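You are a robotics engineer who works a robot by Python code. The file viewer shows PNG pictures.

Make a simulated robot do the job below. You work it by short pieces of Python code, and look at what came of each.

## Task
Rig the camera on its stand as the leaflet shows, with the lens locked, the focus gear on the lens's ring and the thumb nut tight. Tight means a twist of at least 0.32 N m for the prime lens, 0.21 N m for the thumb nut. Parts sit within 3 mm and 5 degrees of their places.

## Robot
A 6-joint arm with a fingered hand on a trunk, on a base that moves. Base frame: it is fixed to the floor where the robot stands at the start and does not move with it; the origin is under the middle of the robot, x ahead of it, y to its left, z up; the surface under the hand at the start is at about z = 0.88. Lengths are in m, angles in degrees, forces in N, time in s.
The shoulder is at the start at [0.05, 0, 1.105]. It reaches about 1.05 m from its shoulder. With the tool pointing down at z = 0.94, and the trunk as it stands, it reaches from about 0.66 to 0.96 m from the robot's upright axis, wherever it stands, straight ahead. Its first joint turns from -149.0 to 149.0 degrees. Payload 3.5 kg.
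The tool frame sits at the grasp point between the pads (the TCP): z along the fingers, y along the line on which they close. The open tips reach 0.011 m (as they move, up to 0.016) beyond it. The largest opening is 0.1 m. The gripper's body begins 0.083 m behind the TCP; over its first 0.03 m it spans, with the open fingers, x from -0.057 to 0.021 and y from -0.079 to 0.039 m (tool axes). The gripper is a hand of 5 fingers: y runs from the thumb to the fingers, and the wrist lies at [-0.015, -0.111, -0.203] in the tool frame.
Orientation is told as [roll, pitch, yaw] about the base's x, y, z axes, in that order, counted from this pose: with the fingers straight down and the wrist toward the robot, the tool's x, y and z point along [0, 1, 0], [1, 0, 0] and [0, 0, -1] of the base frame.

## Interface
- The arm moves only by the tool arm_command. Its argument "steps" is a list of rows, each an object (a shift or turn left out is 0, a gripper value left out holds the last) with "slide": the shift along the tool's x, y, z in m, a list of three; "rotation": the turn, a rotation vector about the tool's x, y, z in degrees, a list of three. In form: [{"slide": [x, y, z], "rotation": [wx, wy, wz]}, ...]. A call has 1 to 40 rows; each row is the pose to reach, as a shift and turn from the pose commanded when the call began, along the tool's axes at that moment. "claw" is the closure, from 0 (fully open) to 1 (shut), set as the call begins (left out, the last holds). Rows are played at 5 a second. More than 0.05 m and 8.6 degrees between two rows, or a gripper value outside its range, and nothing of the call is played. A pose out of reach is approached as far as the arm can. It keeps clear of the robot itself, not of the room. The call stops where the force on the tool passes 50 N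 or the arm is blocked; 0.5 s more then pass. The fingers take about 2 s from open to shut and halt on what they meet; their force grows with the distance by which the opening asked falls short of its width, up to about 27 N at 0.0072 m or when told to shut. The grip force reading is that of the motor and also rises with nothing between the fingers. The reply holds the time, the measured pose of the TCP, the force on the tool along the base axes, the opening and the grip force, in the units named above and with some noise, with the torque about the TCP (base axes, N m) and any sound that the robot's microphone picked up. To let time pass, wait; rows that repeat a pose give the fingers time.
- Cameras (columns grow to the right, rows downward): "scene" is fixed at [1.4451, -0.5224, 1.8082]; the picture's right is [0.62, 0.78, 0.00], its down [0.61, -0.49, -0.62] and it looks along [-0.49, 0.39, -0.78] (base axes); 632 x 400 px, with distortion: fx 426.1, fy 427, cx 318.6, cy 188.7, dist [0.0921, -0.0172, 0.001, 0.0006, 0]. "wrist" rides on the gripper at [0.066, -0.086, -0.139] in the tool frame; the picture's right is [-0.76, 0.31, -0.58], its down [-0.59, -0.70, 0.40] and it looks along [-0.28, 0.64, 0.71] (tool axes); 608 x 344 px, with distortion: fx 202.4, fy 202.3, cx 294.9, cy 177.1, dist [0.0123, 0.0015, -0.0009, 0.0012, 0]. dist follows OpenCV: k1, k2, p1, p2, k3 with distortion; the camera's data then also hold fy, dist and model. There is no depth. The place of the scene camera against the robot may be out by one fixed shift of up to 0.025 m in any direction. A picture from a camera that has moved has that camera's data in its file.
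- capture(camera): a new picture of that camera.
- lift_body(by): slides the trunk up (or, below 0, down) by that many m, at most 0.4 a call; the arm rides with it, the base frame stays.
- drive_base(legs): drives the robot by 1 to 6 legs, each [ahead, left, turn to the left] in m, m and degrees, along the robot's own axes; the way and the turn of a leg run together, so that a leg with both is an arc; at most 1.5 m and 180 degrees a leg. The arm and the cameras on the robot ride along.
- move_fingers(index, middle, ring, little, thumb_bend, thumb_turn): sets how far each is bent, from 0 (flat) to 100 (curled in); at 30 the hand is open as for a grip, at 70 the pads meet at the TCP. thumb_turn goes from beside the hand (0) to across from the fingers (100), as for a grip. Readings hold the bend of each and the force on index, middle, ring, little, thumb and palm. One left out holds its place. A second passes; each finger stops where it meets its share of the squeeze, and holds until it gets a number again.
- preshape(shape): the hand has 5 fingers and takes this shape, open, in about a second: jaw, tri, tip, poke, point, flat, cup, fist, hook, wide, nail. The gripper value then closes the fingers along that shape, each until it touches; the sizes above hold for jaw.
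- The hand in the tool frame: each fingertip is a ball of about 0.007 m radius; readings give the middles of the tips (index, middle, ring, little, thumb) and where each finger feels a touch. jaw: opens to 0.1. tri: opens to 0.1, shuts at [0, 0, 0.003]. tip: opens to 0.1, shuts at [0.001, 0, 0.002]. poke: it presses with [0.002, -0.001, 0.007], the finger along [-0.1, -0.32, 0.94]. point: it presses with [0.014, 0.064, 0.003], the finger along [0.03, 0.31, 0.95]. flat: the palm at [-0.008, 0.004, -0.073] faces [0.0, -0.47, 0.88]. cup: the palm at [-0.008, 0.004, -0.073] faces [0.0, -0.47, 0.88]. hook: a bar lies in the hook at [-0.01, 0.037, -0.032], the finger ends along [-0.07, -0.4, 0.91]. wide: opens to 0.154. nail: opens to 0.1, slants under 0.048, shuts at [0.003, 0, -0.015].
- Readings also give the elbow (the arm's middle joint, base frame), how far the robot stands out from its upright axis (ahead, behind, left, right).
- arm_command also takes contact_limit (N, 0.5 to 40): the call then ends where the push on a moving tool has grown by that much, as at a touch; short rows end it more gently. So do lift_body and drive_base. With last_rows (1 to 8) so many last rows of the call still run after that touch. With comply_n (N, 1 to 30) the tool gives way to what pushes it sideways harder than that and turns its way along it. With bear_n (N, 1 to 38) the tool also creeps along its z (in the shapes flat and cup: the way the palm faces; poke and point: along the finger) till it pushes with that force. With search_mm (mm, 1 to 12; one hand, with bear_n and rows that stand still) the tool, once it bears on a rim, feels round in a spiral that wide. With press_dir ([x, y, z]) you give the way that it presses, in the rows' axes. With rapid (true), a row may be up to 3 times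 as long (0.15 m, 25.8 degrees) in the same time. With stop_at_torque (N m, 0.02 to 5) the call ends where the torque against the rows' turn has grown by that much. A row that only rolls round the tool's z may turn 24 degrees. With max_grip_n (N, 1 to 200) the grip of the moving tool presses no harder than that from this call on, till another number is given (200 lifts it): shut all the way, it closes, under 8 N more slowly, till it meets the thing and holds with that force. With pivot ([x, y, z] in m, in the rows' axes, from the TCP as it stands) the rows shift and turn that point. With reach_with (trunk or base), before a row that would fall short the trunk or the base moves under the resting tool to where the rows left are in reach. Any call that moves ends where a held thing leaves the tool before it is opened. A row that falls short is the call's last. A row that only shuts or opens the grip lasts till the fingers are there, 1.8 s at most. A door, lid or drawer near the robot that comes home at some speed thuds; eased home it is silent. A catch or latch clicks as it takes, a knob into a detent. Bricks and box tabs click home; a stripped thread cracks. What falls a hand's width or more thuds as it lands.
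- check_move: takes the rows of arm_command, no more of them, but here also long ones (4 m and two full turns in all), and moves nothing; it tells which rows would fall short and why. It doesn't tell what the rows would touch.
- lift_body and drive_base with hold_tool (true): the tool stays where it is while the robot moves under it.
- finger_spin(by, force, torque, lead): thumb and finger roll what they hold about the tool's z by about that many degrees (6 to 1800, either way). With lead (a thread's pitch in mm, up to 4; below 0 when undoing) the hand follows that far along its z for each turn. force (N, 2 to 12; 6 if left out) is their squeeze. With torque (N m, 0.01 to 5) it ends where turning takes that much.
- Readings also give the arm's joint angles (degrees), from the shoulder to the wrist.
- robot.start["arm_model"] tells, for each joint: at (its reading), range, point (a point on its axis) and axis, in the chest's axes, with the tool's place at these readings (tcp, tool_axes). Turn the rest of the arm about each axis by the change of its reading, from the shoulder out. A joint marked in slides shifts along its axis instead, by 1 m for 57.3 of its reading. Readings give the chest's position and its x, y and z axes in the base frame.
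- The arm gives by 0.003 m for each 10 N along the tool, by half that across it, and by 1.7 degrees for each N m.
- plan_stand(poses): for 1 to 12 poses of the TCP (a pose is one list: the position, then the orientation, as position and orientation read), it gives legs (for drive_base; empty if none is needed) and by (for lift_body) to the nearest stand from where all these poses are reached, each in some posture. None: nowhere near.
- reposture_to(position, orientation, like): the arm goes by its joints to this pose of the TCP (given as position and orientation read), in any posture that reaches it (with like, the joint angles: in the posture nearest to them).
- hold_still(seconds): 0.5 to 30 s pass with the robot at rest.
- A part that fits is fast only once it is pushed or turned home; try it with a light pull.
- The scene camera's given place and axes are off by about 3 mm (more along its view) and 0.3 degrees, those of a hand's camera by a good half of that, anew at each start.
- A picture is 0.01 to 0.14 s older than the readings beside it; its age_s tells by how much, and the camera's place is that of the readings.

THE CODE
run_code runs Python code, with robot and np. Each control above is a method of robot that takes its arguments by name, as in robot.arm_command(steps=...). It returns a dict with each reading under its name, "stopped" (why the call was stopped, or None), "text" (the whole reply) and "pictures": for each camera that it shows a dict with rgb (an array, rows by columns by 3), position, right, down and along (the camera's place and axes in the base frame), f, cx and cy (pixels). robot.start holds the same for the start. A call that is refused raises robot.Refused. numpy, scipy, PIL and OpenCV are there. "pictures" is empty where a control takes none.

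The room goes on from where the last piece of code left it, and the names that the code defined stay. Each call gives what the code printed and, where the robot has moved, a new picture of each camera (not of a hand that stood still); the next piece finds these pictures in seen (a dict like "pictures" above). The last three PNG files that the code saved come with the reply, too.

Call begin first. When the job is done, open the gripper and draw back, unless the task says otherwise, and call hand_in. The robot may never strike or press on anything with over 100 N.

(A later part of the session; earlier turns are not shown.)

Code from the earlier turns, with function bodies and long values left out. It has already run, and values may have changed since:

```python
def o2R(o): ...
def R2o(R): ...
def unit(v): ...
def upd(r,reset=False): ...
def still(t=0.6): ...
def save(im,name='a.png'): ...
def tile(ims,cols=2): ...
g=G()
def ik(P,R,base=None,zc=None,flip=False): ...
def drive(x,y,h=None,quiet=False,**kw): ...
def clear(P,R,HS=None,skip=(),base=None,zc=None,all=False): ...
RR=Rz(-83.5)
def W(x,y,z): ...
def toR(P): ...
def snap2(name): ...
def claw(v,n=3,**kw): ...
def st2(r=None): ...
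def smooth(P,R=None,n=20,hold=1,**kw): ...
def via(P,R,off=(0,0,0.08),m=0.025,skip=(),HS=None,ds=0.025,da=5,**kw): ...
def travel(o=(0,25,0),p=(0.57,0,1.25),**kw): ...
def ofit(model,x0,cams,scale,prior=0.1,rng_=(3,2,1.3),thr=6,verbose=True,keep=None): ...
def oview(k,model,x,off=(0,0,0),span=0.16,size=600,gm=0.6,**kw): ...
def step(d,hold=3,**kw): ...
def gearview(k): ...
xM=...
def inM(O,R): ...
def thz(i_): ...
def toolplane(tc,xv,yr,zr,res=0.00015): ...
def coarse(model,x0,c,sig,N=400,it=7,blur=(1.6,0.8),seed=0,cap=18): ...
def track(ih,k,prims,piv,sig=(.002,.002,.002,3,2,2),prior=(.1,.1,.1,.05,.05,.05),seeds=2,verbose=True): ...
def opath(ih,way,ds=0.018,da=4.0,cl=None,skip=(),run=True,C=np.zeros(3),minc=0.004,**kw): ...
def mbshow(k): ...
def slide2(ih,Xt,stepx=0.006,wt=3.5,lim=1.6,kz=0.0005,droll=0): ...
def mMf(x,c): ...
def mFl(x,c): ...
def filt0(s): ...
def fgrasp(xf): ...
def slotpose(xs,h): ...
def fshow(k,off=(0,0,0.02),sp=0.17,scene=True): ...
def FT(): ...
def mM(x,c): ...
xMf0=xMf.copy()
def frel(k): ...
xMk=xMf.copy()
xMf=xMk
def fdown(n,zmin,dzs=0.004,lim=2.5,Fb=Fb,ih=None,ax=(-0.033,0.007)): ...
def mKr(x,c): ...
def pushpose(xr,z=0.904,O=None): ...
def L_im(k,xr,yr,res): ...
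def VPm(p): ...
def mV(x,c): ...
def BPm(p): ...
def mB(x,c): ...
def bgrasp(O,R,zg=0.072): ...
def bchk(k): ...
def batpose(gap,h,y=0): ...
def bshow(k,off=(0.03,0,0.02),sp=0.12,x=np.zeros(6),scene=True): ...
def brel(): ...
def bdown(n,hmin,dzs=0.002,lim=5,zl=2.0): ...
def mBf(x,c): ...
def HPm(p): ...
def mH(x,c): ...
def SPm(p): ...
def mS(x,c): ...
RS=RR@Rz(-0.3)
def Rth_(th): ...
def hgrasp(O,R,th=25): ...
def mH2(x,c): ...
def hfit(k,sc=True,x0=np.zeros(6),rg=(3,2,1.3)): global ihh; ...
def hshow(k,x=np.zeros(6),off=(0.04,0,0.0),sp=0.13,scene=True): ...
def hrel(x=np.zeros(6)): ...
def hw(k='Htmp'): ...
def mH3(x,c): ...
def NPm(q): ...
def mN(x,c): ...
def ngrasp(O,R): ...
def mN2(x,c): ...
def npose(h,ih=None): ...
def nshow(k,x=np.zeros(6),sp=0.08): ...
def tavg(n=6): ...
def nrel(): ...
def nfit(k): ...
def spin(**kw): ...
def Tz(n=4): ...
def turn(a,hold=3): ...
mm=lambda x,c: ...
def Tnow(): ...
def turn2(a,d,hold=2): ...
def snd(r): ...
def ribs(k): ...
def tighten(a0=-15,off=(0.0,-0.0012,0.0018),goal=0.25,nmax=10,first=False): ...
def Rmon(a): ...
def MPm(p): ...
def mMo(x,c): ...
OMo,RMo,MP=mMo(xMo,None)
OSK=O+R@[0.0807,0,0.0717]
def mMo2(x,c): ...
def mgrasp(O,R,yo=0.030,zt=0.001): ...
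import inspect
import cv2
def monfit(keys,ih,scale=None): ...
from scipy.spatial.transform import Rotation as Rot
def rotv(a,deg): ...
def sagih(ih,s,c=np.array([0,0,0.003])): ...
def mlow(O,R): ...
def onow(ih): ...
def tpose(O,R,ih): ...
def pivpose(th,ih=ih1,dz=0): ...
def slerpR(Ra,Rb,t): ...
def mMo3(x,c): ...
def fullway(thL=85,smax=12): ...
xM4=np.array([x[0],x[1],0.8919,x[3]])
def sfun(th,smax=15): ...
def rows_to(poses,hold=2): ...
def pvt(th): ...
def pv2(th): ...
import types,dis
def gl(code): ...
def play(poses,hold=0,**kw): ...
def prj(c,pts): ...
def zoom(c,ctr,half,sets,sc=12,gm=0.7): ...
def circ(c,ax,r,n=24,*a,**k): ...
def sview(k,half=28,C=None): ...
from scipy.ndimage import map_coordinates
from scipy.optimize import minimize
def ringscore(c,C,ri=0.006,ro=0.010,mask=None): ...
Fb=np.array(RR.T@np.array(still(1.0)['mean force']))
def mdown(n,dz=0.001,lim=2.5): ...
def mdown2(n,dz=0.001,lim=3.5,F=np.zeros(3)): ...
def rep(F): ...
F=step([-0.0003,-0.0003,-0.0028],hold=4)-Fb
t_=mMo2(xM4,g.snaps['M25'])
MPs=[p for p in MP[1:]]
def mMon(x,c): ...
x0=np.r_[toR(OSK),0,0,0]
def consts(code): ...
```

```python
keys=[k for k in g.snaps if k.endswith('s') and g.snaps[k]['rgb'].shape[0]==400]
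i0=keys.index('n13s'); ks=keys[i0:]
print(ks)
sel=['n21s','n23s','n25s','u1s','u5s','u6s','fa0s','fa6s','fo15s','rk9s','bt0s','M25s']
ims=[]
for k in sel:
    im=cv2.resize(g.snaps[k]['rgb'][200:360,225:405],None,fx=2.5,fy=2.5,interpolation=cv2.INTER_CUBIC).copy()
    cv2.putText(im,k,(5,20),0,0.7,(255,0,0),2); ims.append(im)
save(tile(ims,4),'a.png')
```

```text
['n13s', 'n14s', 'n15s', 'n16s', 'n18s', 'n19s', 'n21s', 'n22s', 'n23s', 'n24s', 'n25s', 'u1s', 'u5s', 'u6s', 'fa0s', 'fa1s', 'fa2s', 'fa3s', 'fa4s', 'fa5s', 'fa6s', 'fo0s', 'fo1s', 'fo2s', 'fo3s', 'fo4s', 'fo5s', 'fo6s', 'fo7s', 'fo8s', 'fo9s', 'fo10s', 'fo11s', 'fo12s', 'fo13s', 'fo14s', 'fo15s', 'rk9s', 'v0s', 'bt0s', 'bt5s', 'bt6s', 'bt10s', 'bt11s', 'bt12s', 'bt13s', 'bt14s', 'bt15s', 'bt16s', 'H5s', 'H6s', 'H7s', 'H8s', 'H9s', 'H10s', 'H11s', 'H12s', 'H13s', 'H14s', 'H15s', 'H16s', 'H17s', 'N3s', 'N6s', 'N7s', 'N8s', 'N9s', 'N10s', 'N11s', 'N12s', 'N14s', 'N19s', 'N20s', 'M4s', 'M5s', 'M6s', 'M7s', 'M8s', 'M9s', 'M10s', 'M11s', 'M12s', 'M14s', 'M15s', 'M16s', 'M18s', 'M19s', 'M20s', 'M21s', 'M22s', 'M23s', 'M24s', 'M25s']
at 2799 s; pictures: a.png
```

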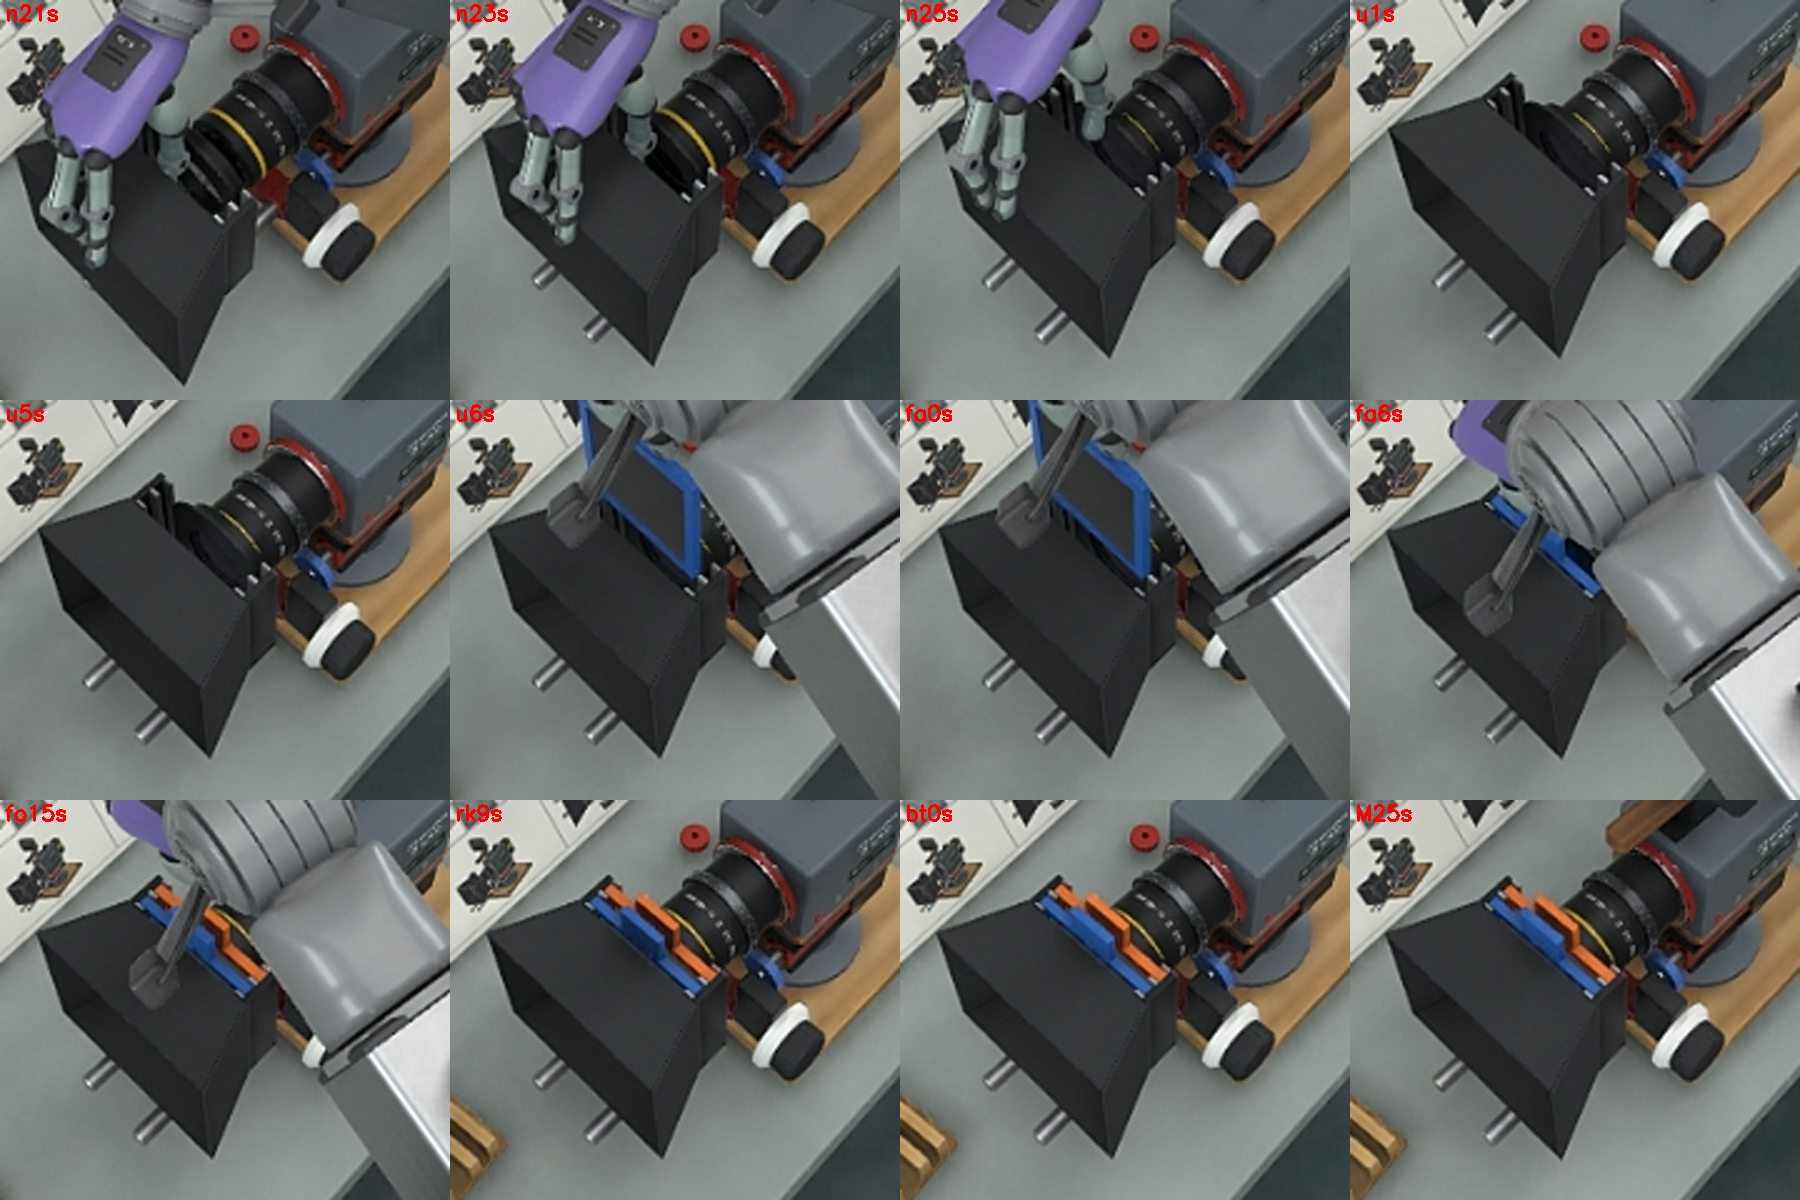

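```python
def shiftpx(A,B,u,v,hw_=7):
    a=A.astype(np.float32).mean(2); b=B.astype(np.float32).mean(2)
    yy,xx_=np.mgrid[-hw_:hw_+1,-hw_:hw_+1]
    t=map_coordinates(a,[v+yy,u+xx_],order=3); t=(t-t.mean())/t.std()
    def f_(p):
        s=map_coordinates(b,[v+yy+p[1],u+xx_+p[0]],order=3,prefilter=True); s=(s-s.mean())/s.std(); return ((s-t)**2).mean()
    res=minimize(f_,[0,0],method='Nelder-Mead',options={'initial_simplex':[[0,0],[.7,0],[0,.7]],'xatol':0.01})
    return res.x,res.fun
pts={'hoodL':(243,254),'hoodR':(309,339),'rodL':(262,313),'rodR':(283,334),'knob':(366,303),'gear':(352,268),'lens':(340,237),'plate':(422,244)}
ref=g.snaps['u1s']['rgb']
for k in ['n24s','n25s','u5s','u6s','fa6s','fo15s','rk9s','bt0s','bt16s','H17s','N20s','M6s','M25s']:
    out=[]
    for nm,(u,v) in pts.items():
        sub=(slice(v-20,v+20),slice(u-20,u+20))
        p,e=shiftpx(ref[sub],g.snaps[k]['rgb'][sub],20,20)
        out.append(f"{nm} {p[0]:+.2f},{p[1]:+.2f}" if e<0.08 else f"{nm}     --     ")
    print(f"{k:6s}",' | '.join(out))
print('px per mm X at hood',(prj(g.snaps['M25s'],W(0.251,0,1.1))-prj(g.snaps['M25s'],W(0.25,0,1.1))),'z',(prj(g.snaps['M25s'],W(0.25,0,1.101))-prj(g.snaps['M25s'],W(0.25,0,1.1))))
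for k in ['mb','ffblk','ffgear','lens','rod1','rod2','cam','blue','orange','vmount','batt']:
    o=g.obs[k]; print(k,np.round(toR(o['c']),4),o['h'])
```

```text
n24s   hoodL +0.67,-0.81 | hoodR -0.54,+0.16 | rodL     --      | rodR -0.38,-0.43 | knob -0.15,+0.18 | gear -0.01,-0.08 | lens -0.25,-0.34 | plate -0.02,-0.01
n25s   hoodL     --      | hoodR +0.02,-0.01 | rodL     --      | rodR -0.05,+0.03 | knob -0.05,+0.11 | gear     --      | lens -0.31,-0.41 | plate     --     
u5s    hoodL -0.12,+0.24 | hoodR +0.15,+0.06 | rodL +0.00,+0.02 | rodR -0.01,+0.02 | knob +0.01,-0.01 | gear -0.02,-0.04 | lens +0.19,+0.19 | plate +0.01,-0.03
u6s    hoodL -0.05,+0.18 | hoodR +0.18,+0.08 | rodL     --      | rodR -0.12,+0.01 | knob     --      | gear     --      | lens     --      | plate     --     
fa6s   hoodL -0.77,+1.07 | hoodR +0.74,+0.33 | rodL     --      | rodR     --      | knob     --      | gear     --      | lens     --      | plate -0.03,+0.01
fo15s  hoodL -0.79,+1.19 | hoodR +0.95,+0.33 | rodL     --      | rodR -0.42,+0.40 | knob     --      | gear     --      | lens     --      | plate +0.00,+0.02
rk9s   hoodL -0.81,+1.21 | hoodR +0.91,+0.35 | rodL +0.34,-0.20 | rodR -0.37,+0.32 | knob -0.16,+0.13 | gear     --      | lens +0.09,+0.06 | plate +0.01,-0.02
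bt0s   hoodL -0.81,+1.15 | hoodR +0.93,+0.36 | rodL     --      | rodR -0.35,+0.35 | knob -0.17,+0.15 | gear     --      | lens +0.12,+0.10 | plate +0.01,-0.01
bt16s  hoodL -0.85,+1.18 | hoodR +0.85,+0.47 | rodL     --      | rodR -0.37,+0.28 | knob -0.08,+0.16 | gear     --      | lens -0.13,-0.17 | plate -0.01,-0.02
H17s   hoodL -0.85,+1.23 | hoodR +0.83,+0.49 | rodL     --      | rodR -0.35,+0.26 | knob -0.22,+0.20 | gear     --      | lens +0.17,+0.14 | plate +0.01,-0.04
N20s   hoodL -1.15,+1.44 | hoodR +0.65,+0.59 | rodL     --      | rodR -0.42,+0.32 | knob -0.25,+0.26 | gear     --      | lens +0.23,+0.21 | plate +0.11,-0.11
M6s    hoodL -1.18,+1.42 | hoodR +0.65,+0.58 | rodL     --      | rodR -0.38,+0.29 | knob -0.26,+0.21 | gear     --      | lens +0.34,+0.34 | plate -0.04,+0.01
M25s   hoodL -1.21,+1.48 | hoodR +0.60,+0.62 | rodL     --      | rodR -0.38,+0.28 | knob -0.27,+0.22 | gear     --      | lens +1.23,+1.34 | plate     --     
px per mm X at hood [[-0.4296  0.3768]] z [[-0.0417 -0.2629]]
mb [0.208  0.     1.0385] [0.056 0.087 0.084]
ffblk [0.126  0.0595 0.995 ] [0.0095 0.019  0.032 ]
ffgear [0.1095 0.048  1.022 ] [0.004 0.02  0.02 ]
lens [0.12   0.     1.0546] [0.0375 0.0375 0.046 ]
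rod1 [ 0.176  -0.03    0.9693] [0.11   0.0075 0.0075]
rod2 [0.176  0.03   0.9693] [0.11   0.0075 0.0075]
cam [-0.005  0.     1.048] [0.07   0.05   0.0585]
blue [ 0.1919 -0.0003  1.1226] [0.0035 0.019  0.0141]
orange [ 0.1781 -0.0005  1.123 ] [0.0035 0.019  0.0141]
vmount [-0.0698 -0.      1.0453] [0.004 0.021 0.03 ]
batt [-0.0931  0.0001  1.0577] [0.0271 0.029  0.0477]
at 2799 s; pictures: none, as the robot has not moved
```

```python
ims=[]
for k in ['n24s','u1s','rk9s','M25s']:
    im=cv2.resize(g.snaps[k]['rgb'][295:350,248:320],None,fx=8,fy=8,interpolation=cv2.INTER_CUBIC).copy()
    for u in range(0,72,8): cv2.line(im,(u*8,0),(u*8,440),(0,255,0),1)
    for v in range(0,55,8): cv2.line(im,(0,v*8),(576,v*8),(0,255,0),1)
    cv2.putText(im,k,(5,20),0,0.7,(255,0,0),2); ims.append(im)
save(tile(ims,2),'a.png')
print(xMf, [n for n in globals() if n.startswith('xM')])
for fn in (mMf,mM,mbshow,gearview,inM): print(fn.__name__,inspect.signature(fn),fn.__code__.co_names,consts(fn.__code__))
t_=mMf(xMf,g.snaps['M25s']); print(toR(t_[0]),np.degrees(Rot.from_matrix(RR.T@t_[1]).as_rotvec()))
for p in t_[2]:
    print({k:(np.round(v,4).tolist() if isinstance(v,np.ndarray) else v) for k,v in p.items() if k!='R' and k!='line'} if 'line' not in p else ('line',np.round(p['line'],4).tolist()))
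```

```text
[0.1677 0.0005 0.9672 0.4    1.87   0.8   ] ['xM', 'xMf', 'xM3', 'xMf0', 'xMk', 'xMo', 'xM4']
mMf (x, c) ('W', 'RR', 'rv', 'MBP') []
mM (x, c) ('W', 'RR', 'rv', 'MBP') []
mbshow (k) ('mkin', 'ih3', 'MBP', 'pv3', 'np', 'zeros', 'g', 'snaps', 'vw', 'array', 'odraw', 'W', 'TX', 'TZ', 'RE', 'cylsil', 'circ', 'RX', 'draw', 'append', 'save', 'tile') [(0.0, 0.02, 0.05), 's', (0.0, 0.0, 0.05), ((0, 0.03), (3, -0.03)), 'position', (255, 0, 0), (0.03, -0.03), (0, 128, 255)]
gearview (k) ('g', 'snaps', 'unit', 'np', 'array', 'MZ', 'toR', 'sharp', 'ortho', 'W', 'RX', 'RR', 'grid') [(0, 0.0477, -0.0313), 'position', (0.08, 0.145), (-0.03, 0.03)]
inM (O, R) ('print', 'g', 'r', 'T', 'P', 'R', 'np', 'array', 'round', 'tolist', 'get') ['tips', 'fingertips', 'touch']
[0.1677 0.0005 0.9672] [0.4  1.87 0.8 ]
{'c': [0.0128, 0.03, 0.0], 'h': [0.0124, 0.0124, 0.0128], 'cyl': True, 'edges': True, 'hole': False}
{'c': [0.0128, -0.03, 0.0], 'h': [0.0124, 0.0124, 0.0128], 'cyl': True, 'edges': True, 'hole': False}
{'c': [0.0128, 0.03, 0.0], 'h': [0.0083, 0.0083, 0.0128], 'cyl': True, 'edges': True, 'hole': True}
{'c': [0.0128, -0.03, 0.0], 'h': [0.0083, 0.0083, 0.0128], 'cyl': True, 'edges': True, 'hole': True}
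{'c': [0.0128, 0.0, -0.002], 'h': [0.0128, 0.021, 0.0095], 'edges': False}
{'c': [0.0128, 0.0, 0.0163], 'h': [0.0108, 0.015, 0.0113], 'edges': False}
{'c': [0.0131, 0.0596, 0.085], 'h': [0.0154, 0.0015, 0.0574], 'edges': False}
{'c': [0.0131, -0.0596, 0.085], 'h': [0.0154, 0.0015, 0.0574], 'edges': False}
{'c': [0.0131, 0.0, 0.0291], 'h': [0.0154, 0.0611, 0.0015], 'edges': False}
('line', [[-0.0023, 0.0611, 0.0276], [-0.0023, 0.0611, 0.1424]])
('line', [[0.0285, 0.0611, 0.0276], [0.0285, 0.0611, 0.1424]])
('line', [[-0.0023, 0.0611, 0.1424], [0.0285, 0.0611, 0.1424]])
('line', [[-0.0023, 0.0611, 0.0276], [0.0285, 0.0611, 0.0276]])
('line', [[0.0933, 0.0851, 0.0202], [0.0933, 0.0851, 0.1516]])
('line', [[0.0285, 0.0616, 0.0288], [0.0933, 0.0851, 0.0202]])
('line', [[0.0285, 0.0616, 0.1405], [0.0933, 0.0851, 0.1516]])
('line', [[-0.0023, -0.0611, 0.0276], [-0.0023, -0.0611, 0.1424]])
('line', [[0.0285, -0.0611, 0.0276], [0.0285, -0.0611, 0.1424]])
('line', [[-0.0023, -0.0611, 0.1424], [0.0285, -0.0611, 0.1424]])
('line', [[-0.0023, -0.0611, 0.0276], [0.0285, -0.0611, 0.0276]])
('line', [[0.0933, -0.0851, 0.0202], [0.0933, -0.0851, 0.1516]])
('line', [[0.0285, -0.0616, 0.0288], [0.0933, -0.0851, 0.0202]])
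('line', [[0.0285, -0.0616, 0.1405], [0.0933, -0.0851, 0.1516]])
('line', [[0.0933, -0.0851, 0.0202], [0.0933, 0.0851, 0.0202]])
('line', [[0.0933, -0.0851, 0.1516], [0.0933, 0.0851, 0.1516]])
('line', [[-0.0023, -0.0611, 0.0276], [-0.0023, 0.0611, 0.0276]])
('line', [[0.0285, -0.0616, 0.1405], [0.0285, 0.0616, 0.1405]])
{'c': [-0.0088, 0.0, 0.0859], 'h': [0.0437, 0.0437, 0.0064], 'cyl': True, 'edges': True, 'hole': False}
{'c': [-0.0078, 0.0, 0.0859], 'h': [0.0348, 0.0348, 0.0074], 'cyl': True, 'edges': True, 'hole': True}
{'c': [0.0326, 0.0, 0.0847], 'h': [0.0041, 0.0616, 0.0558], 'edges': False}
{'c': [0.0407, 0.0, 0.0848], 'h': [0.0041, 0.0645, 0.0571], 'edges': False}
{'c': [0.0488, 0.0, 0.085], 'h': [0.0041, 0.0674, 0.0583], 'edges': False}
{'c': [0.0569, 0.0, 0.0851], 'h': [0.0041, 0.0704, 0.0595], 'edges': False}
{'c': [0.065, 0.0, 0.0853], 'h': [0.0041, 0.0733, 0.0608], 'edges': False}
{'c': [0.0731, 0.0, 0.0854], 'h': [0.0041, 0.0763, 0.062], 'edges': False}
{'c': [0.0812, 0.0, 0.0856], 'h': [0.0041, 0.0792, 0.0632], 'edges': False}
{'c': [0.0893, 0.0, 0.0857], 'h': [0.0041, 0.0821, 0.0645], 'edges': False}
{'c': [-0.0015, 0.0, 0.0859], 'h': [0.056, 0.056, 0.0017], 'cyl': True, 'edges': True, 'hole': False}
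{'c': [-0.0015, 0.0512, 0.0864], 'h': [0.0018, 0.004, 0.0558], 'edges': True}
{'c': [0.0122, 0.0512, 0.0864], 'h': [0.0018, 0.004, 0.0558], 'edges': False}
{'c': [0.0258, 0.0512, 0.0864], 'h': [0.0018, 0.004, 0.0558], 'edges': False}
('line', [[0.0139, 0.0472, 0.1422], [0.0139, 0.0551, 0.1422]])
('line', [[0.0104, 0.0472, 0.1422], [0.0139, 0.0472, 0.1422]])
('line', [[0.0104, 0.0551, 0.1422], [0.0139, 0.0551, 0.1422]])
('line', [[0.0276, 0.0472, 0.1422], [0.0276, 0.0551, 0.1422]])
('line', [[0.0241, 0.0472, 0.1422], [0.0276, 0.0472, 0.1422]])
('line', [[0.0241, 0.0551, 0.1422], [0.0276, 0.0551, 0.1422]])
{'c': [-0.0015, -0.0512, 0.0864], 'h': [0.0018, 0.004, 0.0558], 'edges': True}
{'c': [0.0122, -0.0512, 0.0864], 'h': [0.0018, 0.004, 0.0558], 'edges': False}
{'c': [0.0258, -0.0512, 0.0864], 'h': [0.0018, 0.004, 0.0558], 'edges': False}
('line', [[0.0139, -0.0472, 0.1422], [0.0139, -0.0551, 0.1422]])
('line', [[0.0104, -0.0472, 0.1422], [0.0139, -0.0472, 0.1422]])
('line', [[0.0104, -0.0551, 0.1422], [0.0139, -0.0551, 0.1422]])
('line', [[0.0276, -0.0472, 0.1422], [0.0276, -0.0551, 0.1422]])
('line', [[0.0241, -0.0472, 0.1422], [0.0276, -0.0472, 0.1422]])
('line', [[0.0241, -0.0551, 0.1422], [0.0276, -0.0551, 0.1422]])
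at 2799 s; pictures: a.png
```

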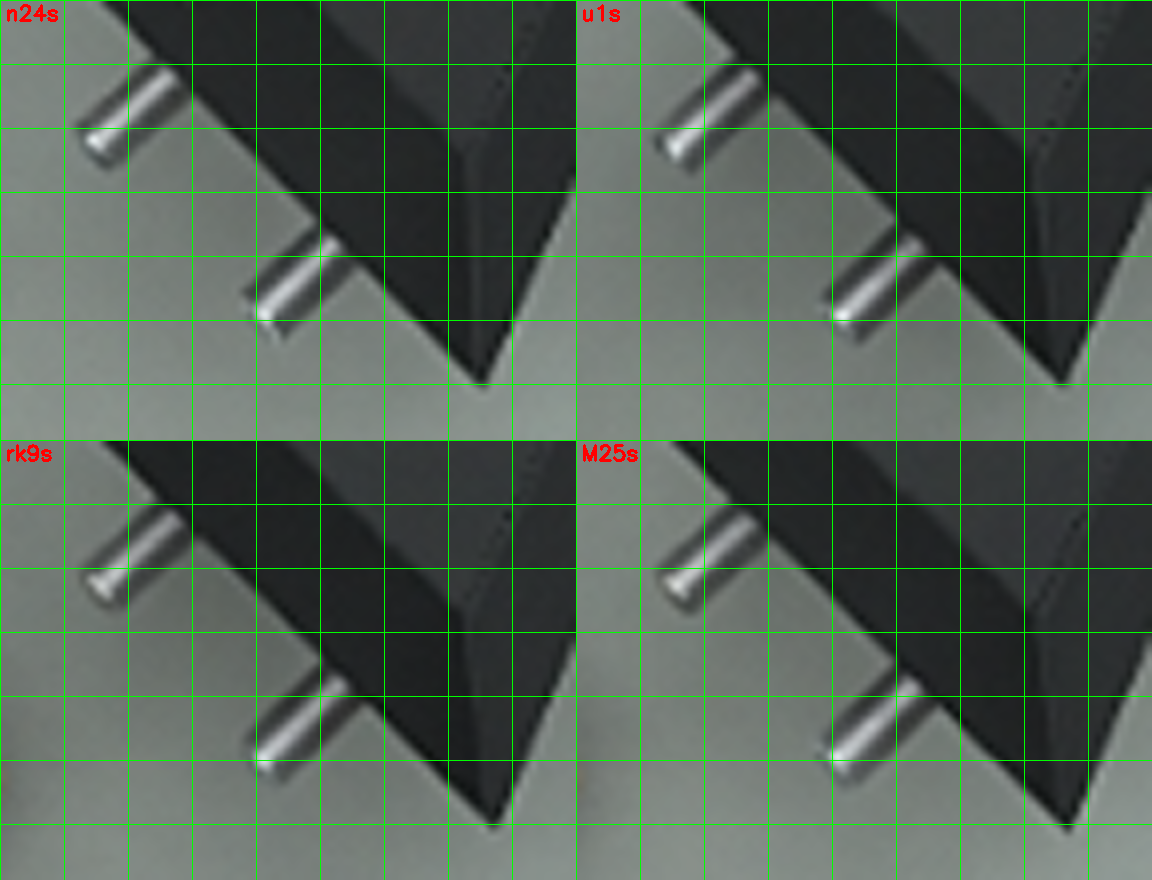

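```python
print(xM,xMf0,xMk,xMf)
for k in ['n24s','n25s','u1s','u5s','rk9s','bt16s','N20s','M25s']:
    xx=ofit(mM,np.array([0.1675,0.0003,0.9675,0,1,0.3]),[g.snaps[k]],np.array([0.002,0.0005,0.0005,0.5,2,2]),prior=0.3,verbose=False)
    O,R,_=mM(xx,None)
    print(k,np.round(xx,4),'ring',np.round(toR(O+R@[-0.01,0,0.0859]),4),'hood',np.round(toR(O+R@[0.093,0,0.0859]),4))
print([k for k in g.snaps if k[0] in 'nu' and not k.endswith('s')])
ims=[cv2.resize(g.snaps[k]['rgb'],None,fx=1.4,fy=1.4,interpolation=cv2.INTER_CUBIC) for k in ['n24','n25','u1','u2','u3','u4']]
save(tile(ims,2),'a.png')
```

```text
[ 0.7214  0.0305  6.5411 -0.      0.0256 -0.0028  0.0289  0.0607  0.0258  0.1425  0.0932  0.0853  0.02    0.151   0.0435  0.0346 -0.014   0.056   0.0854
  0.0123  0.0614  0.0284  0.1396  0.0471  0.055  -0.003   0.031  -0.0003  0.0009 -0.0012 -0.     -0.0007  0.0001  0.0007 -0.     -0.0011] [0.1674 0.0017 0.9686 0.9774 0.4851 0.4521] [0.1677 0.0005 0.9672 0.4    1.87   0.8   ] [0.1677 0.0005 0.9672 0.4    1.87   0.8   ]
n24s [ 0.1703  0.0007  0.9692  0.2874 -0.8048 -0.0081] ring [0.1591 0.0003 1.055 ] hood [0.2621 0.0002 1.0564]
n25s [ 0.169   0.0023  0.9754  0.2116  0.9106 -0.0896] ring [0.1604 0.002  1.0615] hood [0.2634 0.0018 1.0598]
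u1s [0.1677 0.0004 0.9677 0.4906 0.6806 0.2322] ring [ 0.1587 -0.0003  1.0537] hood [0.2617 0.0001 1.0525]
u5s [0.1675 0.0003 0.9678 0.4344 0.811  0.3564] ring [ 0.1587 -0.0004  1.0539] hood [0.2617 0.0003 1.0524]
rk9s [0.1674 0.0005 0.9679 0.275  1.5347 0.9842] ring [ 0.1597 -0.0001  1.054 ] hood [0.2626 0.0017 1.0513]
bt16s [0.1675 0.0004 0.9678 0.2842 1.4263 1.0564] ring [ 0.1596 -0.0002  1.0539] hood [0.2626 0.0017 1.0513]
N20s [0.1681 0.0004 0.9677 0.2453 1.4858 1.0426] ring [ 0.1603 -0.0002  1.0539] hood [0.2633 0.0017 1.0512]
M25s [0.1681 0.0005 0.9677 0.2894 1.5194 0.9749] ring [ 0.1604 -0.0001  1.0539] hood [0.2633 0.0017 1.0511]
['n1', 'n2', 'n3', 'n4', 'n5', 'n6', 'n7', 'n8', 'n9', 'n10', 'n11', 'n12', 'n13', 'n14', 'n15', 'n16', 'n17', 'n18', 'n19', 'n20', 'n21', 'n22', 'n23', 'n24', 'n25', 'u1', 'u2', 'u3', 'u4', 'u5', 'u6']
at 2799 s; pictures: a.png
```

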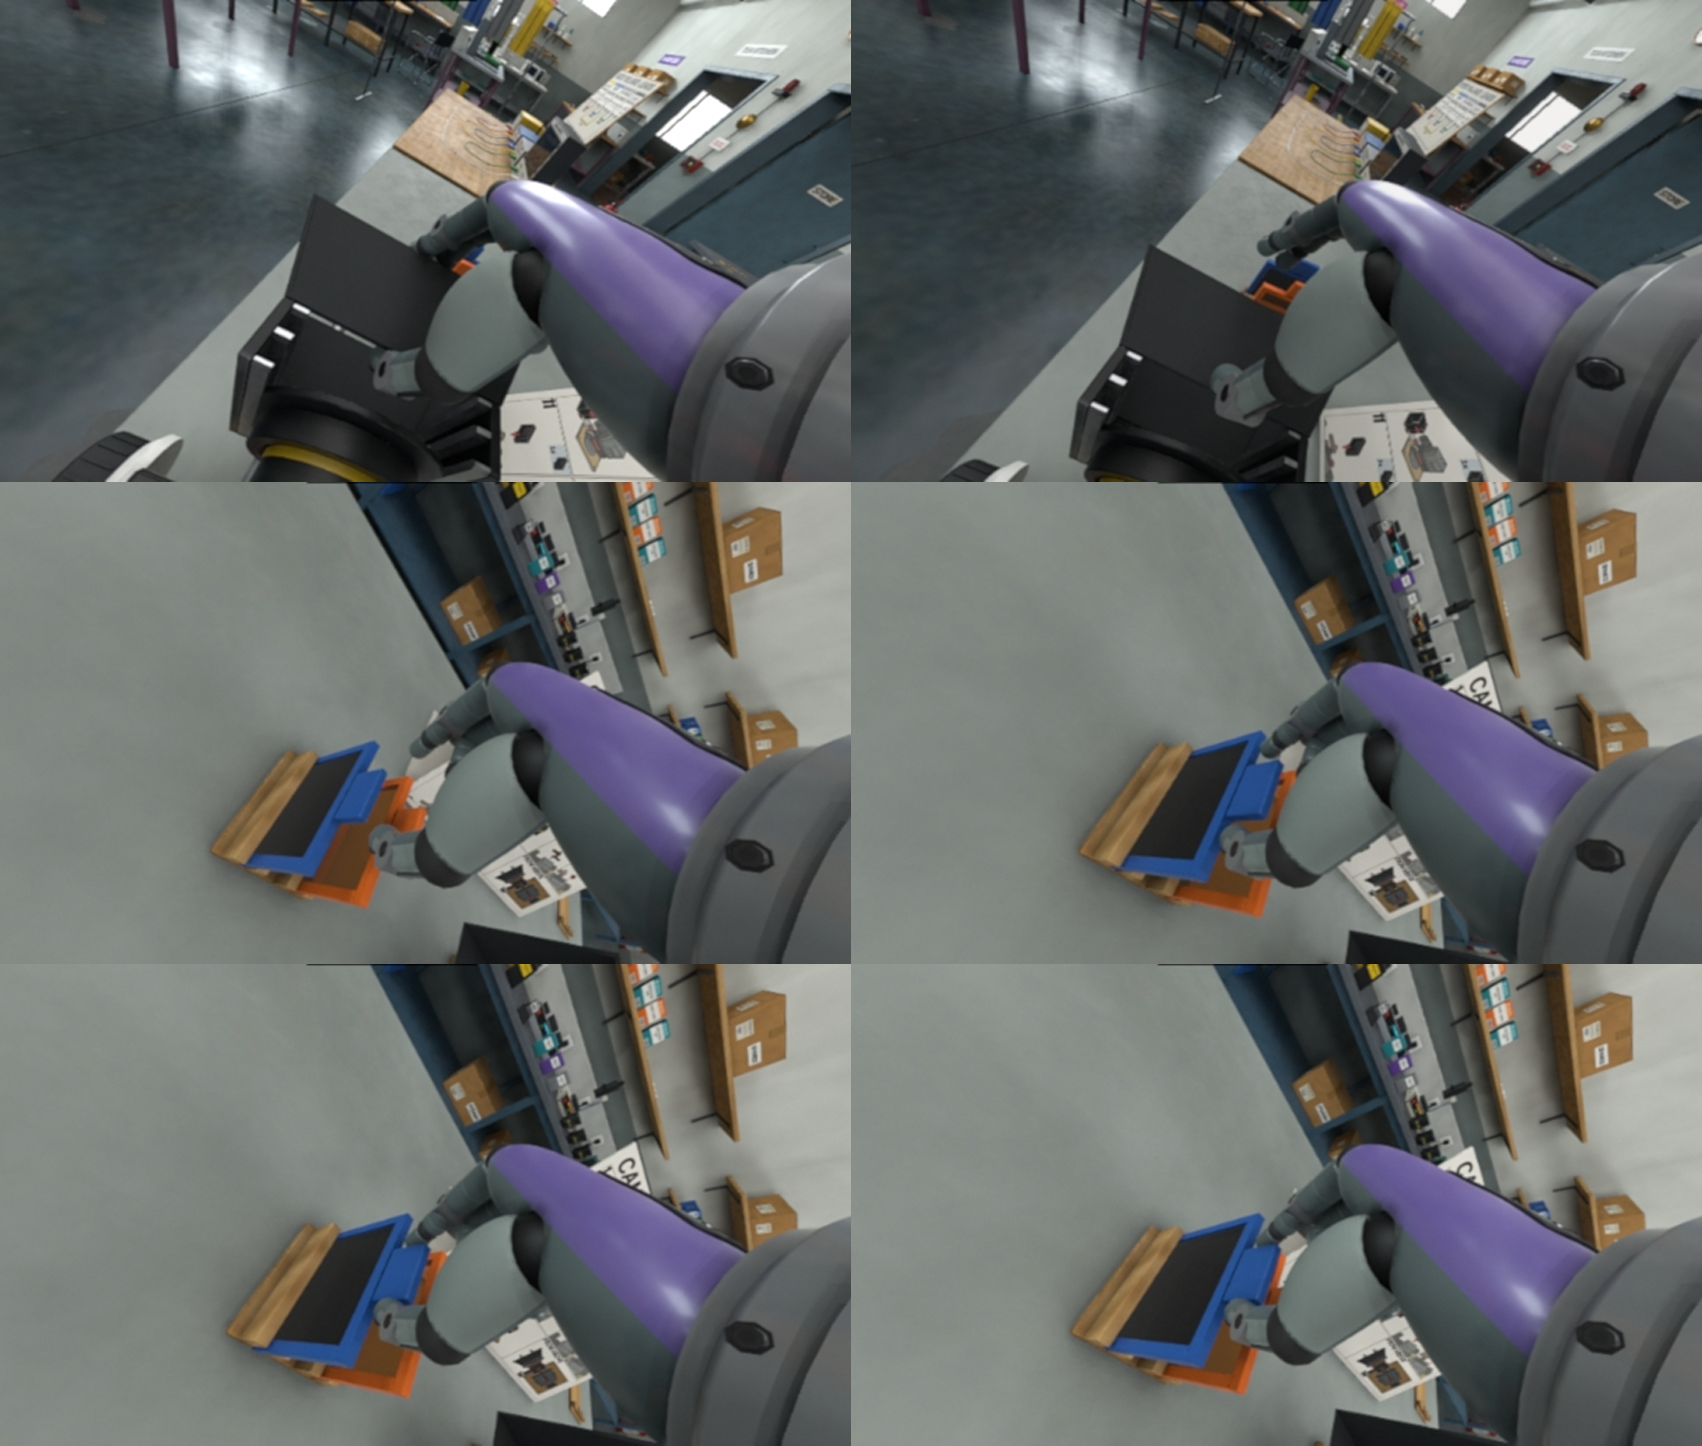

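```python
g.obs['monf']={'c':OSK+np.array([0,0,0.043]),'h':np.array([0.0125,0.062,0.042]),'R':RS.copy()}
P1_=np.array([1.06,0.04,1.29])
r=smooth(P1_,g.cR,n=16,hold=1); st2()
Rd=o2R([0,0,-70])
print(np.round(ik(np.array([1.06,0.06,1.22]),Rd)[0]),clear(np.array([1.06,0.06,1.22]),Rd))
r=via(np.array([1.06,0.06,1.22]),Rd,off=(0,0,0.03)); st2()
print(g.r['joint angles'])
```

```text
2802.7 [1.0597 0.0421 1.2894] [0.1, -0.2, -0.8] [0.03, 0.0, 0.01] [0.0, 0.1, 0.0, 0.0, 0.0, 0.0] []
[-11. 111.   0.   8.  -3. -74.   5.] (0.10297991178464208, 'batt')
2810.2 [1.0589 0.0592 1.2202] [0.6, -1.0, -0.2] [0.02, -0.01, 0.03] [0.1, 0.0, 0.1, 0.0, 0.0, 0.0] []
[-11.0, 111.3, 0.0, 7.7, -2.8, -74.6, 4.8]
at 2810 s; pictures: scene, wrist
```

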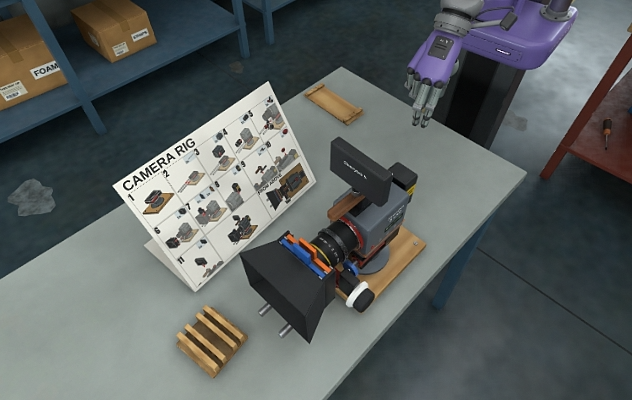

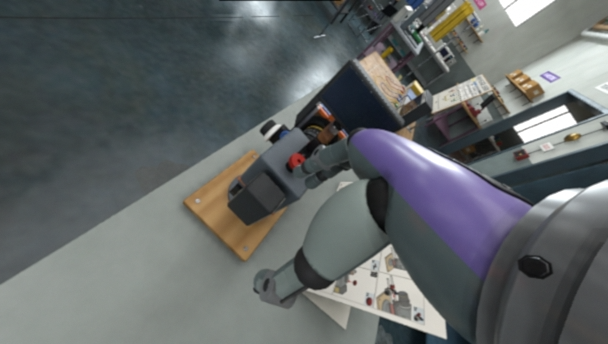

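```python
def heard(r=None):
    r=g.r if r is None else r
    return [l for l in r['text'].split('\n') if l.startswith('heard')]
_upd0=upd
g.sounds=[]
def upd(r,reset=False):
    if isinstance(r,dict) and 'text' in r and heard(r):
        g.sounds.append((r.get('t'),heard(r))); print('!!!',r.get('t'),heard(r))
    return _upd0(r,reset)
upd(robot.preshape(shape='poke'))
Rk=o2R([0,0,-78]); tipk=np.array([0.002,-0.001,0.007])
Pk=W(-0.088,-0.0015,1.106)-Rk@tipk
print(clear(Pk+[0,0,0.01],Rk,skip=('batt',)))
r=smooth(Pk+[0,0,0.05],Rk,n=12,hold=1)
r=smooth(Pk+[0,0,0.006],Rk,n=10,hold=3,contact_limit=3); st2()
snap2('B1')
Fb=RR.T@np.array(still(1.0)['mean force'])
for i in range(16):
    F=step([0,0,-0.001],hold=3)-Fb
    print(np.round(toR(g.P+g.R@tipk),4),np.round(F,1),g.r['finger forces'][0])
    if F[2]>11: break
snap2('B2')
r=smooth(g.cP+[0,0,0.03],g.cR,n=8,hold=2); st2()
snap2('B3')
for k in ['B2s','B3s']:
    for (u,v) in [(398,165),(415,176),(411,191)]:
        sub=(slice(v-20,v+20),slice(u-20,u+20)); print(k,u,v,np.round(shiftpx(g.snaps['B1s']['rgb'][sub],g.snaps[k]['rgb'][sub],20,20,4)[0],2))
```

```text
(0.009375097999615379, 'cam')
2817.7 [ 1.0843 -0.0331  1.1187] [0.08, 0.0, 0.2] [0.0, -0.03, 0.0] [0.1, 0.0, 0.1, 0.0, 0.0, 0.1] []
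[-0.0875 -0.0018  1.1117] [ 0.3  0.1 -0.2] 0.0
[-0.088  -0.0017  1.1096] [ 0.4 -0.2 -0.4] 0.1
[-0.0886 -0.0012  1.1095] [ 0.3  0.1 -0.4] 0.0
[-0.0886 -0.0012  1.1095] [-0.1 -0.  -0.2] 0.0
[-0.0882 -0.0009  1.1075] [ 0.1 -0.2 -0.1] 0.0
[-0.0888 -0.001   1.1059] [ 0.3 -0.4 -0.1] 0.1
[-0.0869 -0.0018  1.1068] [ 0.4 -0.2 -0.1] 0.0
[-0.0872 -0.0019  1.1064] [0.5 0.  1.9] 2.3
!!! 2827.3 ['heard: snap']
[-0.0871 -0.0017  1.1071] [2.7 0.9 6.8] 7.2
[-0.0872 -0.0016  1.1073] [2.9 0.8 7.5] 7.8
[-0.0874 -0.0013  1.1049] [3.6 0.2 8.7] 6.8
[-0.0875 -0.0017  1.1029] [ 3.9 -0.1  7.3] 6.8
[-0.0883 -0.0017  1.104 ] [ 3.5 -0.2  7.4] 7.2
[-0.0881 -0.0018  1.1035] [3.1 0.8 9.3] 9.4
[-0.0879 -0.0025  1.1025] [2.1 0.7 9.8] 10.5
[-0.0877 -0.0025  1.1022] [ 2.6  1.  12.4] 12.3
2837.4 [ 1.0829 -0.0328  1.1346] [0.07, 0.01, -0.02] [-0.01, -0.02, -0.02] [0.0, 0.0, 0.0, 0.0, 0.0, 0.0] []
B2s 398 165 [-0.8   2.39]
B2s 415 176 [-0.07 -0.06]
B2s 411 191 [ 0.16 -0.1 ]
B3s 398 165 [1.   2.55]
B3s 415 176 [-0.04 -0.08]
B3s 411 191 [ 0.19 -0.13]
at 2838 s; pictures: scene, wrist
```

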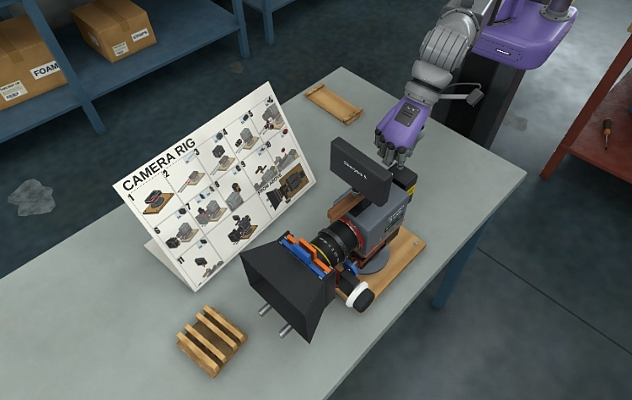

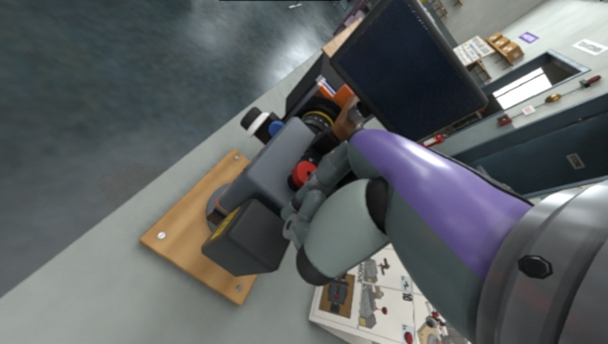

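```python
def pressat(tgt,Rk,dirw,flim=12,n=18,gap=0.005,ds=0.001,back=0.03,tag=None):
    """finger tip to tgt-dirw*gap, then press along dirw in small steps"""
    dirw=unit(np.array(dirw,float)); Pk=np.array(tgt)-Rk@tipk
    r=smooth(Pk-dirw*gap,Rk,n=10,hold=3,contact_limit=3)
    if r['stopped']: print('early touch',r['stopped'])
    Fb=RR.T@np.array(still(1.0)['mean force'])
    if tag: snap2(tag+'a')
    dr=RR.T@dirw
    for i in range(n):
        F=step(dr*ds,hold=3)-Fb
        print(np.round(toR(g.P+g.R@tipk),4),np.round(F,1),g.r['finger forces'])
        if -F@dr>flim or np.linalg.norm(F)>flim*1.4: break
    if tag: snap2(tag+'b')
    smooth(g.cP-dirw*back,g.cR,n=8,hold=2)
    if tag: snap2(tag+'c')
tg=W(0.0493,-0.002,1.2645)
Pk=tg-Rk@tipk
print(np.round(ik(Pk,Rk)[0]),ik(Pk,Rk)[1],clear(Pk+[0,0,0.005],Rk,skip=('monf',)))
r=smooth(np.array([g.cP[0],g.cP[1]+0.01,1.32]),Rk,n=14,hold=0)
r=smooth(Pk+[0,0,0.04],Rk,n=14,hold=1)
pressat(tg,Rk,[0,0,-1],flim=13,tag='B4')
```

```text
[ -8. 109.   0.  21.  -6. -72.  10.] False (0.08969999999999961, 'hsock')
Traceback (most recent call last):
  File "code419", line 20, in <module>
    r=smooth(Pk+[0,0,0.04],Rk,n=14,hold=1)
  File "code83", line 6, in smooth
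    if not c['text'].startswith('every row is in reach'): raise RuntimeError(c['text'])
                                                          ^^^^^^^^^^^^^^^^^^^^^^^^^^^^^
RuntimeError: would fall short: row 9, 10, 11, 12, 13, 14, 15 (row 9: joint 3 at its end (1 is at the shoulder); short by 0.006 m and 0.0 degrees; no clear posture reaches the last pose from here; it does with the base 0.2 m ahead and 0.0 to the left; it does with the tool turned by [-29.0, -6.0, 0.0] degrees about the base axes; with reach_with the robot looks for a place from which the rows are in reach)
fingertips at the last pose, as now bent (base frame): [[1.103, -0.17, 1.311], [1.088, -0.159, 1.343], [1.072, -0.157, 1.352], [1.062, -0.161, 1.359], [1.105, -0.165, 1.35]]
at 2841 s; pictures: scene, wrist
```

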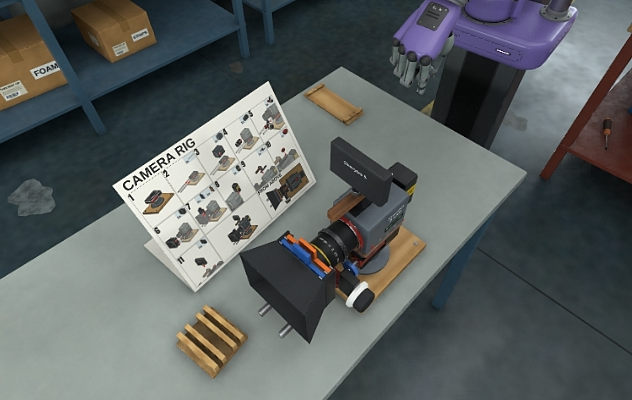

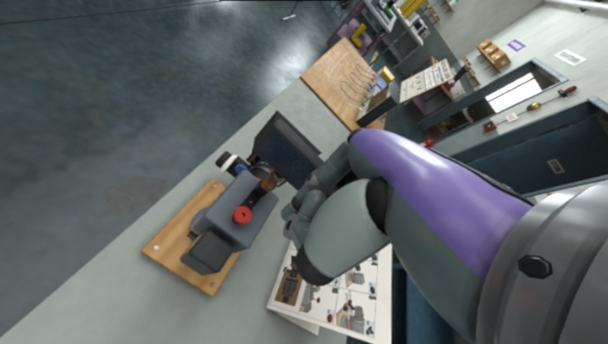

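```python
Rk=o2R([0,-20,-75]); print(Rk@unit(np.array([-0.1,-0.32,0.94])))
Pk=tg-Rk@tipk
print(np.round(ik(Pk,Rk)[0]),ik(Pk,Rk)[1])
r=smooth(Pk+[0,0,0.04],Rk,n=16,hold=1)
pressat(tg,Rk,[0,0,-1],flim=13,tag='B4')
```

```text
[-0.0914 -0.0461 -0.9947]
[ -8. 107.   0.  16.  -7. -50.   8.] True
[ 0.0474 -0.003   1.2681] [-0.7  0.1  0. ] [0.0, 0.0, 0.0, 0.0, 0.0, 0.0]
[ 0.0497 -0.0015  1.2664] [-0.4 -0.3 -0.2] [0.0, 0.0, 0.0, 0.0, 0.1, 0.1]
[ 0.0493 -0.0015  1.267 ] [-0.2 -0.2  0.2] [0.1, 0.1, 0.0, 0.0, 0.1, 0.0]
[ 0.0485 -0.0026  1.2651] [-0.4 -0.3 -0. ] [0.1, 0.0, 0.0, 0.1, 0.0, 0.1]
[ 0.0504 -0.0016  1.2641] [-0.5 -0.3  0.4] [0.7, 0.1, 0.0, 0.1, 0.1, 0.1]
[ 0.0501 -0.0017  1.2639] [-0.1 -0.3  2.4] [2.8, 0.1, 0.0, 0.1, 0.0, 0.0]
[ 0.05   -0.0016  1.264 ] [-0.2  0.   2.9] [3.3, 0.0, 0.0, 0.0, 0.1, 0.0]
[ 0.0503 -0.0017  1.2639] [ 0.7 -0.1  5. ] [4.7, 0.0, 0.0, 0.0, 0.0, 0.1]
[ 0.0505 -0.0018  1.2639] [1.2 0.5 5. ] [5.1, 0.0, 0.0, 0.0, 0.0, 0.0]
[ 0.0503 -0.0017  1.2638] [1.  0.7 6.4] [6.7, 0.0, 0.0, 0.1, 0.1, 0.1]
[ 0.0501 -0.0018  1.2638] [0.8 1.2 8.3] [8.3, 0.1, 0.0, 0.1, 0.0, 0.1]
[ 0.05   -0.003   1.2632] [0.8 1.3 9.8] [10.3, 0.0, 0.0, 0.0, 0.0, 0.0]
[ 0.0497 -0.002   1.263 ] [ 2.9 -0.1 12.6] [12.7, 0.0, 0.0, 0.1, 0.0, 0.0]
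[ 0.0496 -0.0022  1.2627] [ 4.5  0.8 14.5] [15.5, 0.0, 0.0, 0.1, 0.0, 0.0]
at 2866 s; pictures: scene, wrist
```

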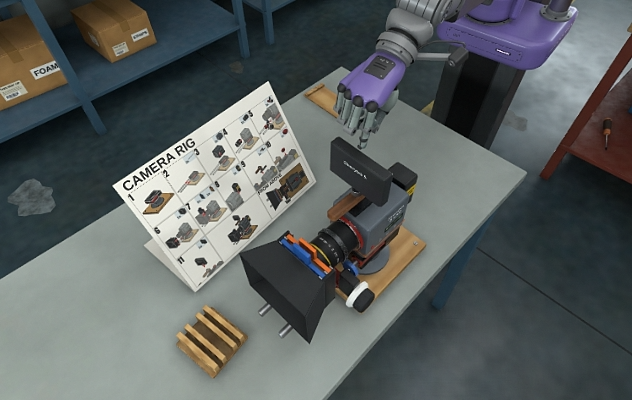

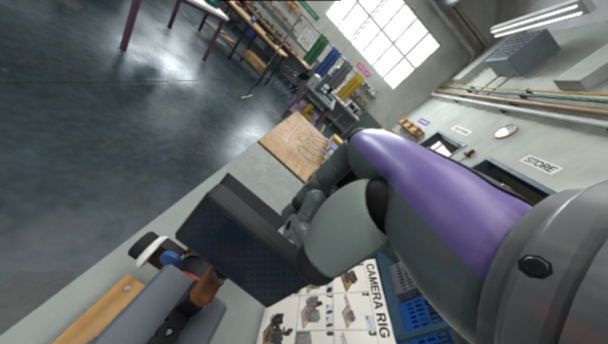

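```python
r=smooth(np.array([1.03,0.02,1.30]),o2R([0,-5,-75]),n=14,hold=1)
travel()
print(g.P,R2o(g.R))
for w_ in [(0.85,0.92,-83.5),(1.42,0.92,-110),(1.78,0.66,-145),(1.95,0.3,-173.5)]:
    drive(*w_)
    print(g.r['robot x, y, heading'],g.r['stopped'],g.P)
for k in ['rack','leaf','leafb','leafp','table','board']:
    o=g.obs[k]; print(k,np.round(toR(o['c']),3),o['c'],o['h'])
```

```text
[0.8914 0.1726 1.251 ] [  0.2  24.8 -76.4]
t 2874.2 P [0.9111, 0.3546, 1.252] o [0.2, 24.8, -83.4] F [0.3, -0.3, 0.3] T [0.0, -0.02, -0.02] w 0.0 gf 0.0 stop: None
   base [0.8399, 0.9189, -83.2] [0.645, 0.335, 0.317, 0.31]
[0.8399, 0.9189, -83.2] None [0.9111 0.3546 1.252 ]
t 2878.8 P [1.232, 0.3881, 1.2511] o [0.2, 24.8, -109.9] F [-0.4, -0.1, 0.1] T [0.01, 0.01, -0.01] w 0.0 gf 0.1 stop: None
   base [1.422, 0.9279, -109.6] [0.645, 0.343, 0.31, 0.31]
[1.422, 0.9279, -109.6] None [1.232  0.3881 1.2511]
t 2883.0 P [1.3008, 0.3317, 1.2522] o [0.3, 24.7, -144.9] F [-0.1, 0.5, 0.1] T [0.01, 0.02, 0.01] w 0.0 gf 0.0 stop: None
   base [1.7638, 0.6654, -144.6] [0.645, 0.323, 0.31, 0.31]
[1.7638, 0.6654, -144.6] None [1.3008 0.3317 1.2522]
t 2886.9 P [1.3871, 0.2288, 1.252] o [0.3, 24.8, -173.8] F [-0.1, 0.3, -0.2] T [-0.01, -0.01, -0.03] w 0.0 gf 0.0 stop: None
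   base [1.9567, 0.2971, -173.3] [0.645, 0.342, 0.31, 0.31]
[1.9567, 0.2971, -173.3] None [1.3871 0.2288 1.252 ]
rack [ 0.374 -0.089  0.898] [ 1.0517 -0.4999  0.8975] [0.048  0.055  0.0175]
leaf [ 0.127 -0.299  1.014] [ 0.8154 -0.2789  1.0139] [0.217 0.156 0.004]
leafb [ 0.138 -0.346  0.95 ] [ 0.77  -0.295  0.95 ] [0.075 0.135 0.07 ]
leafp [ 0.129 -0.319  0.882] [ 0.795 -0.283  0.882] [0.097 0.215 0.003]
table [ 0.301 -0.202  0.83 ] [ 0.9316 -0.4406  0.83  ] [0.348 0.82  0.05 ]
board [-0.005  0.     0.889] [ 1.0971 -0.1134  0.889 ] [0.12  0.095 0.01 ]
at 2887 s; pictures: scene, wrist
```

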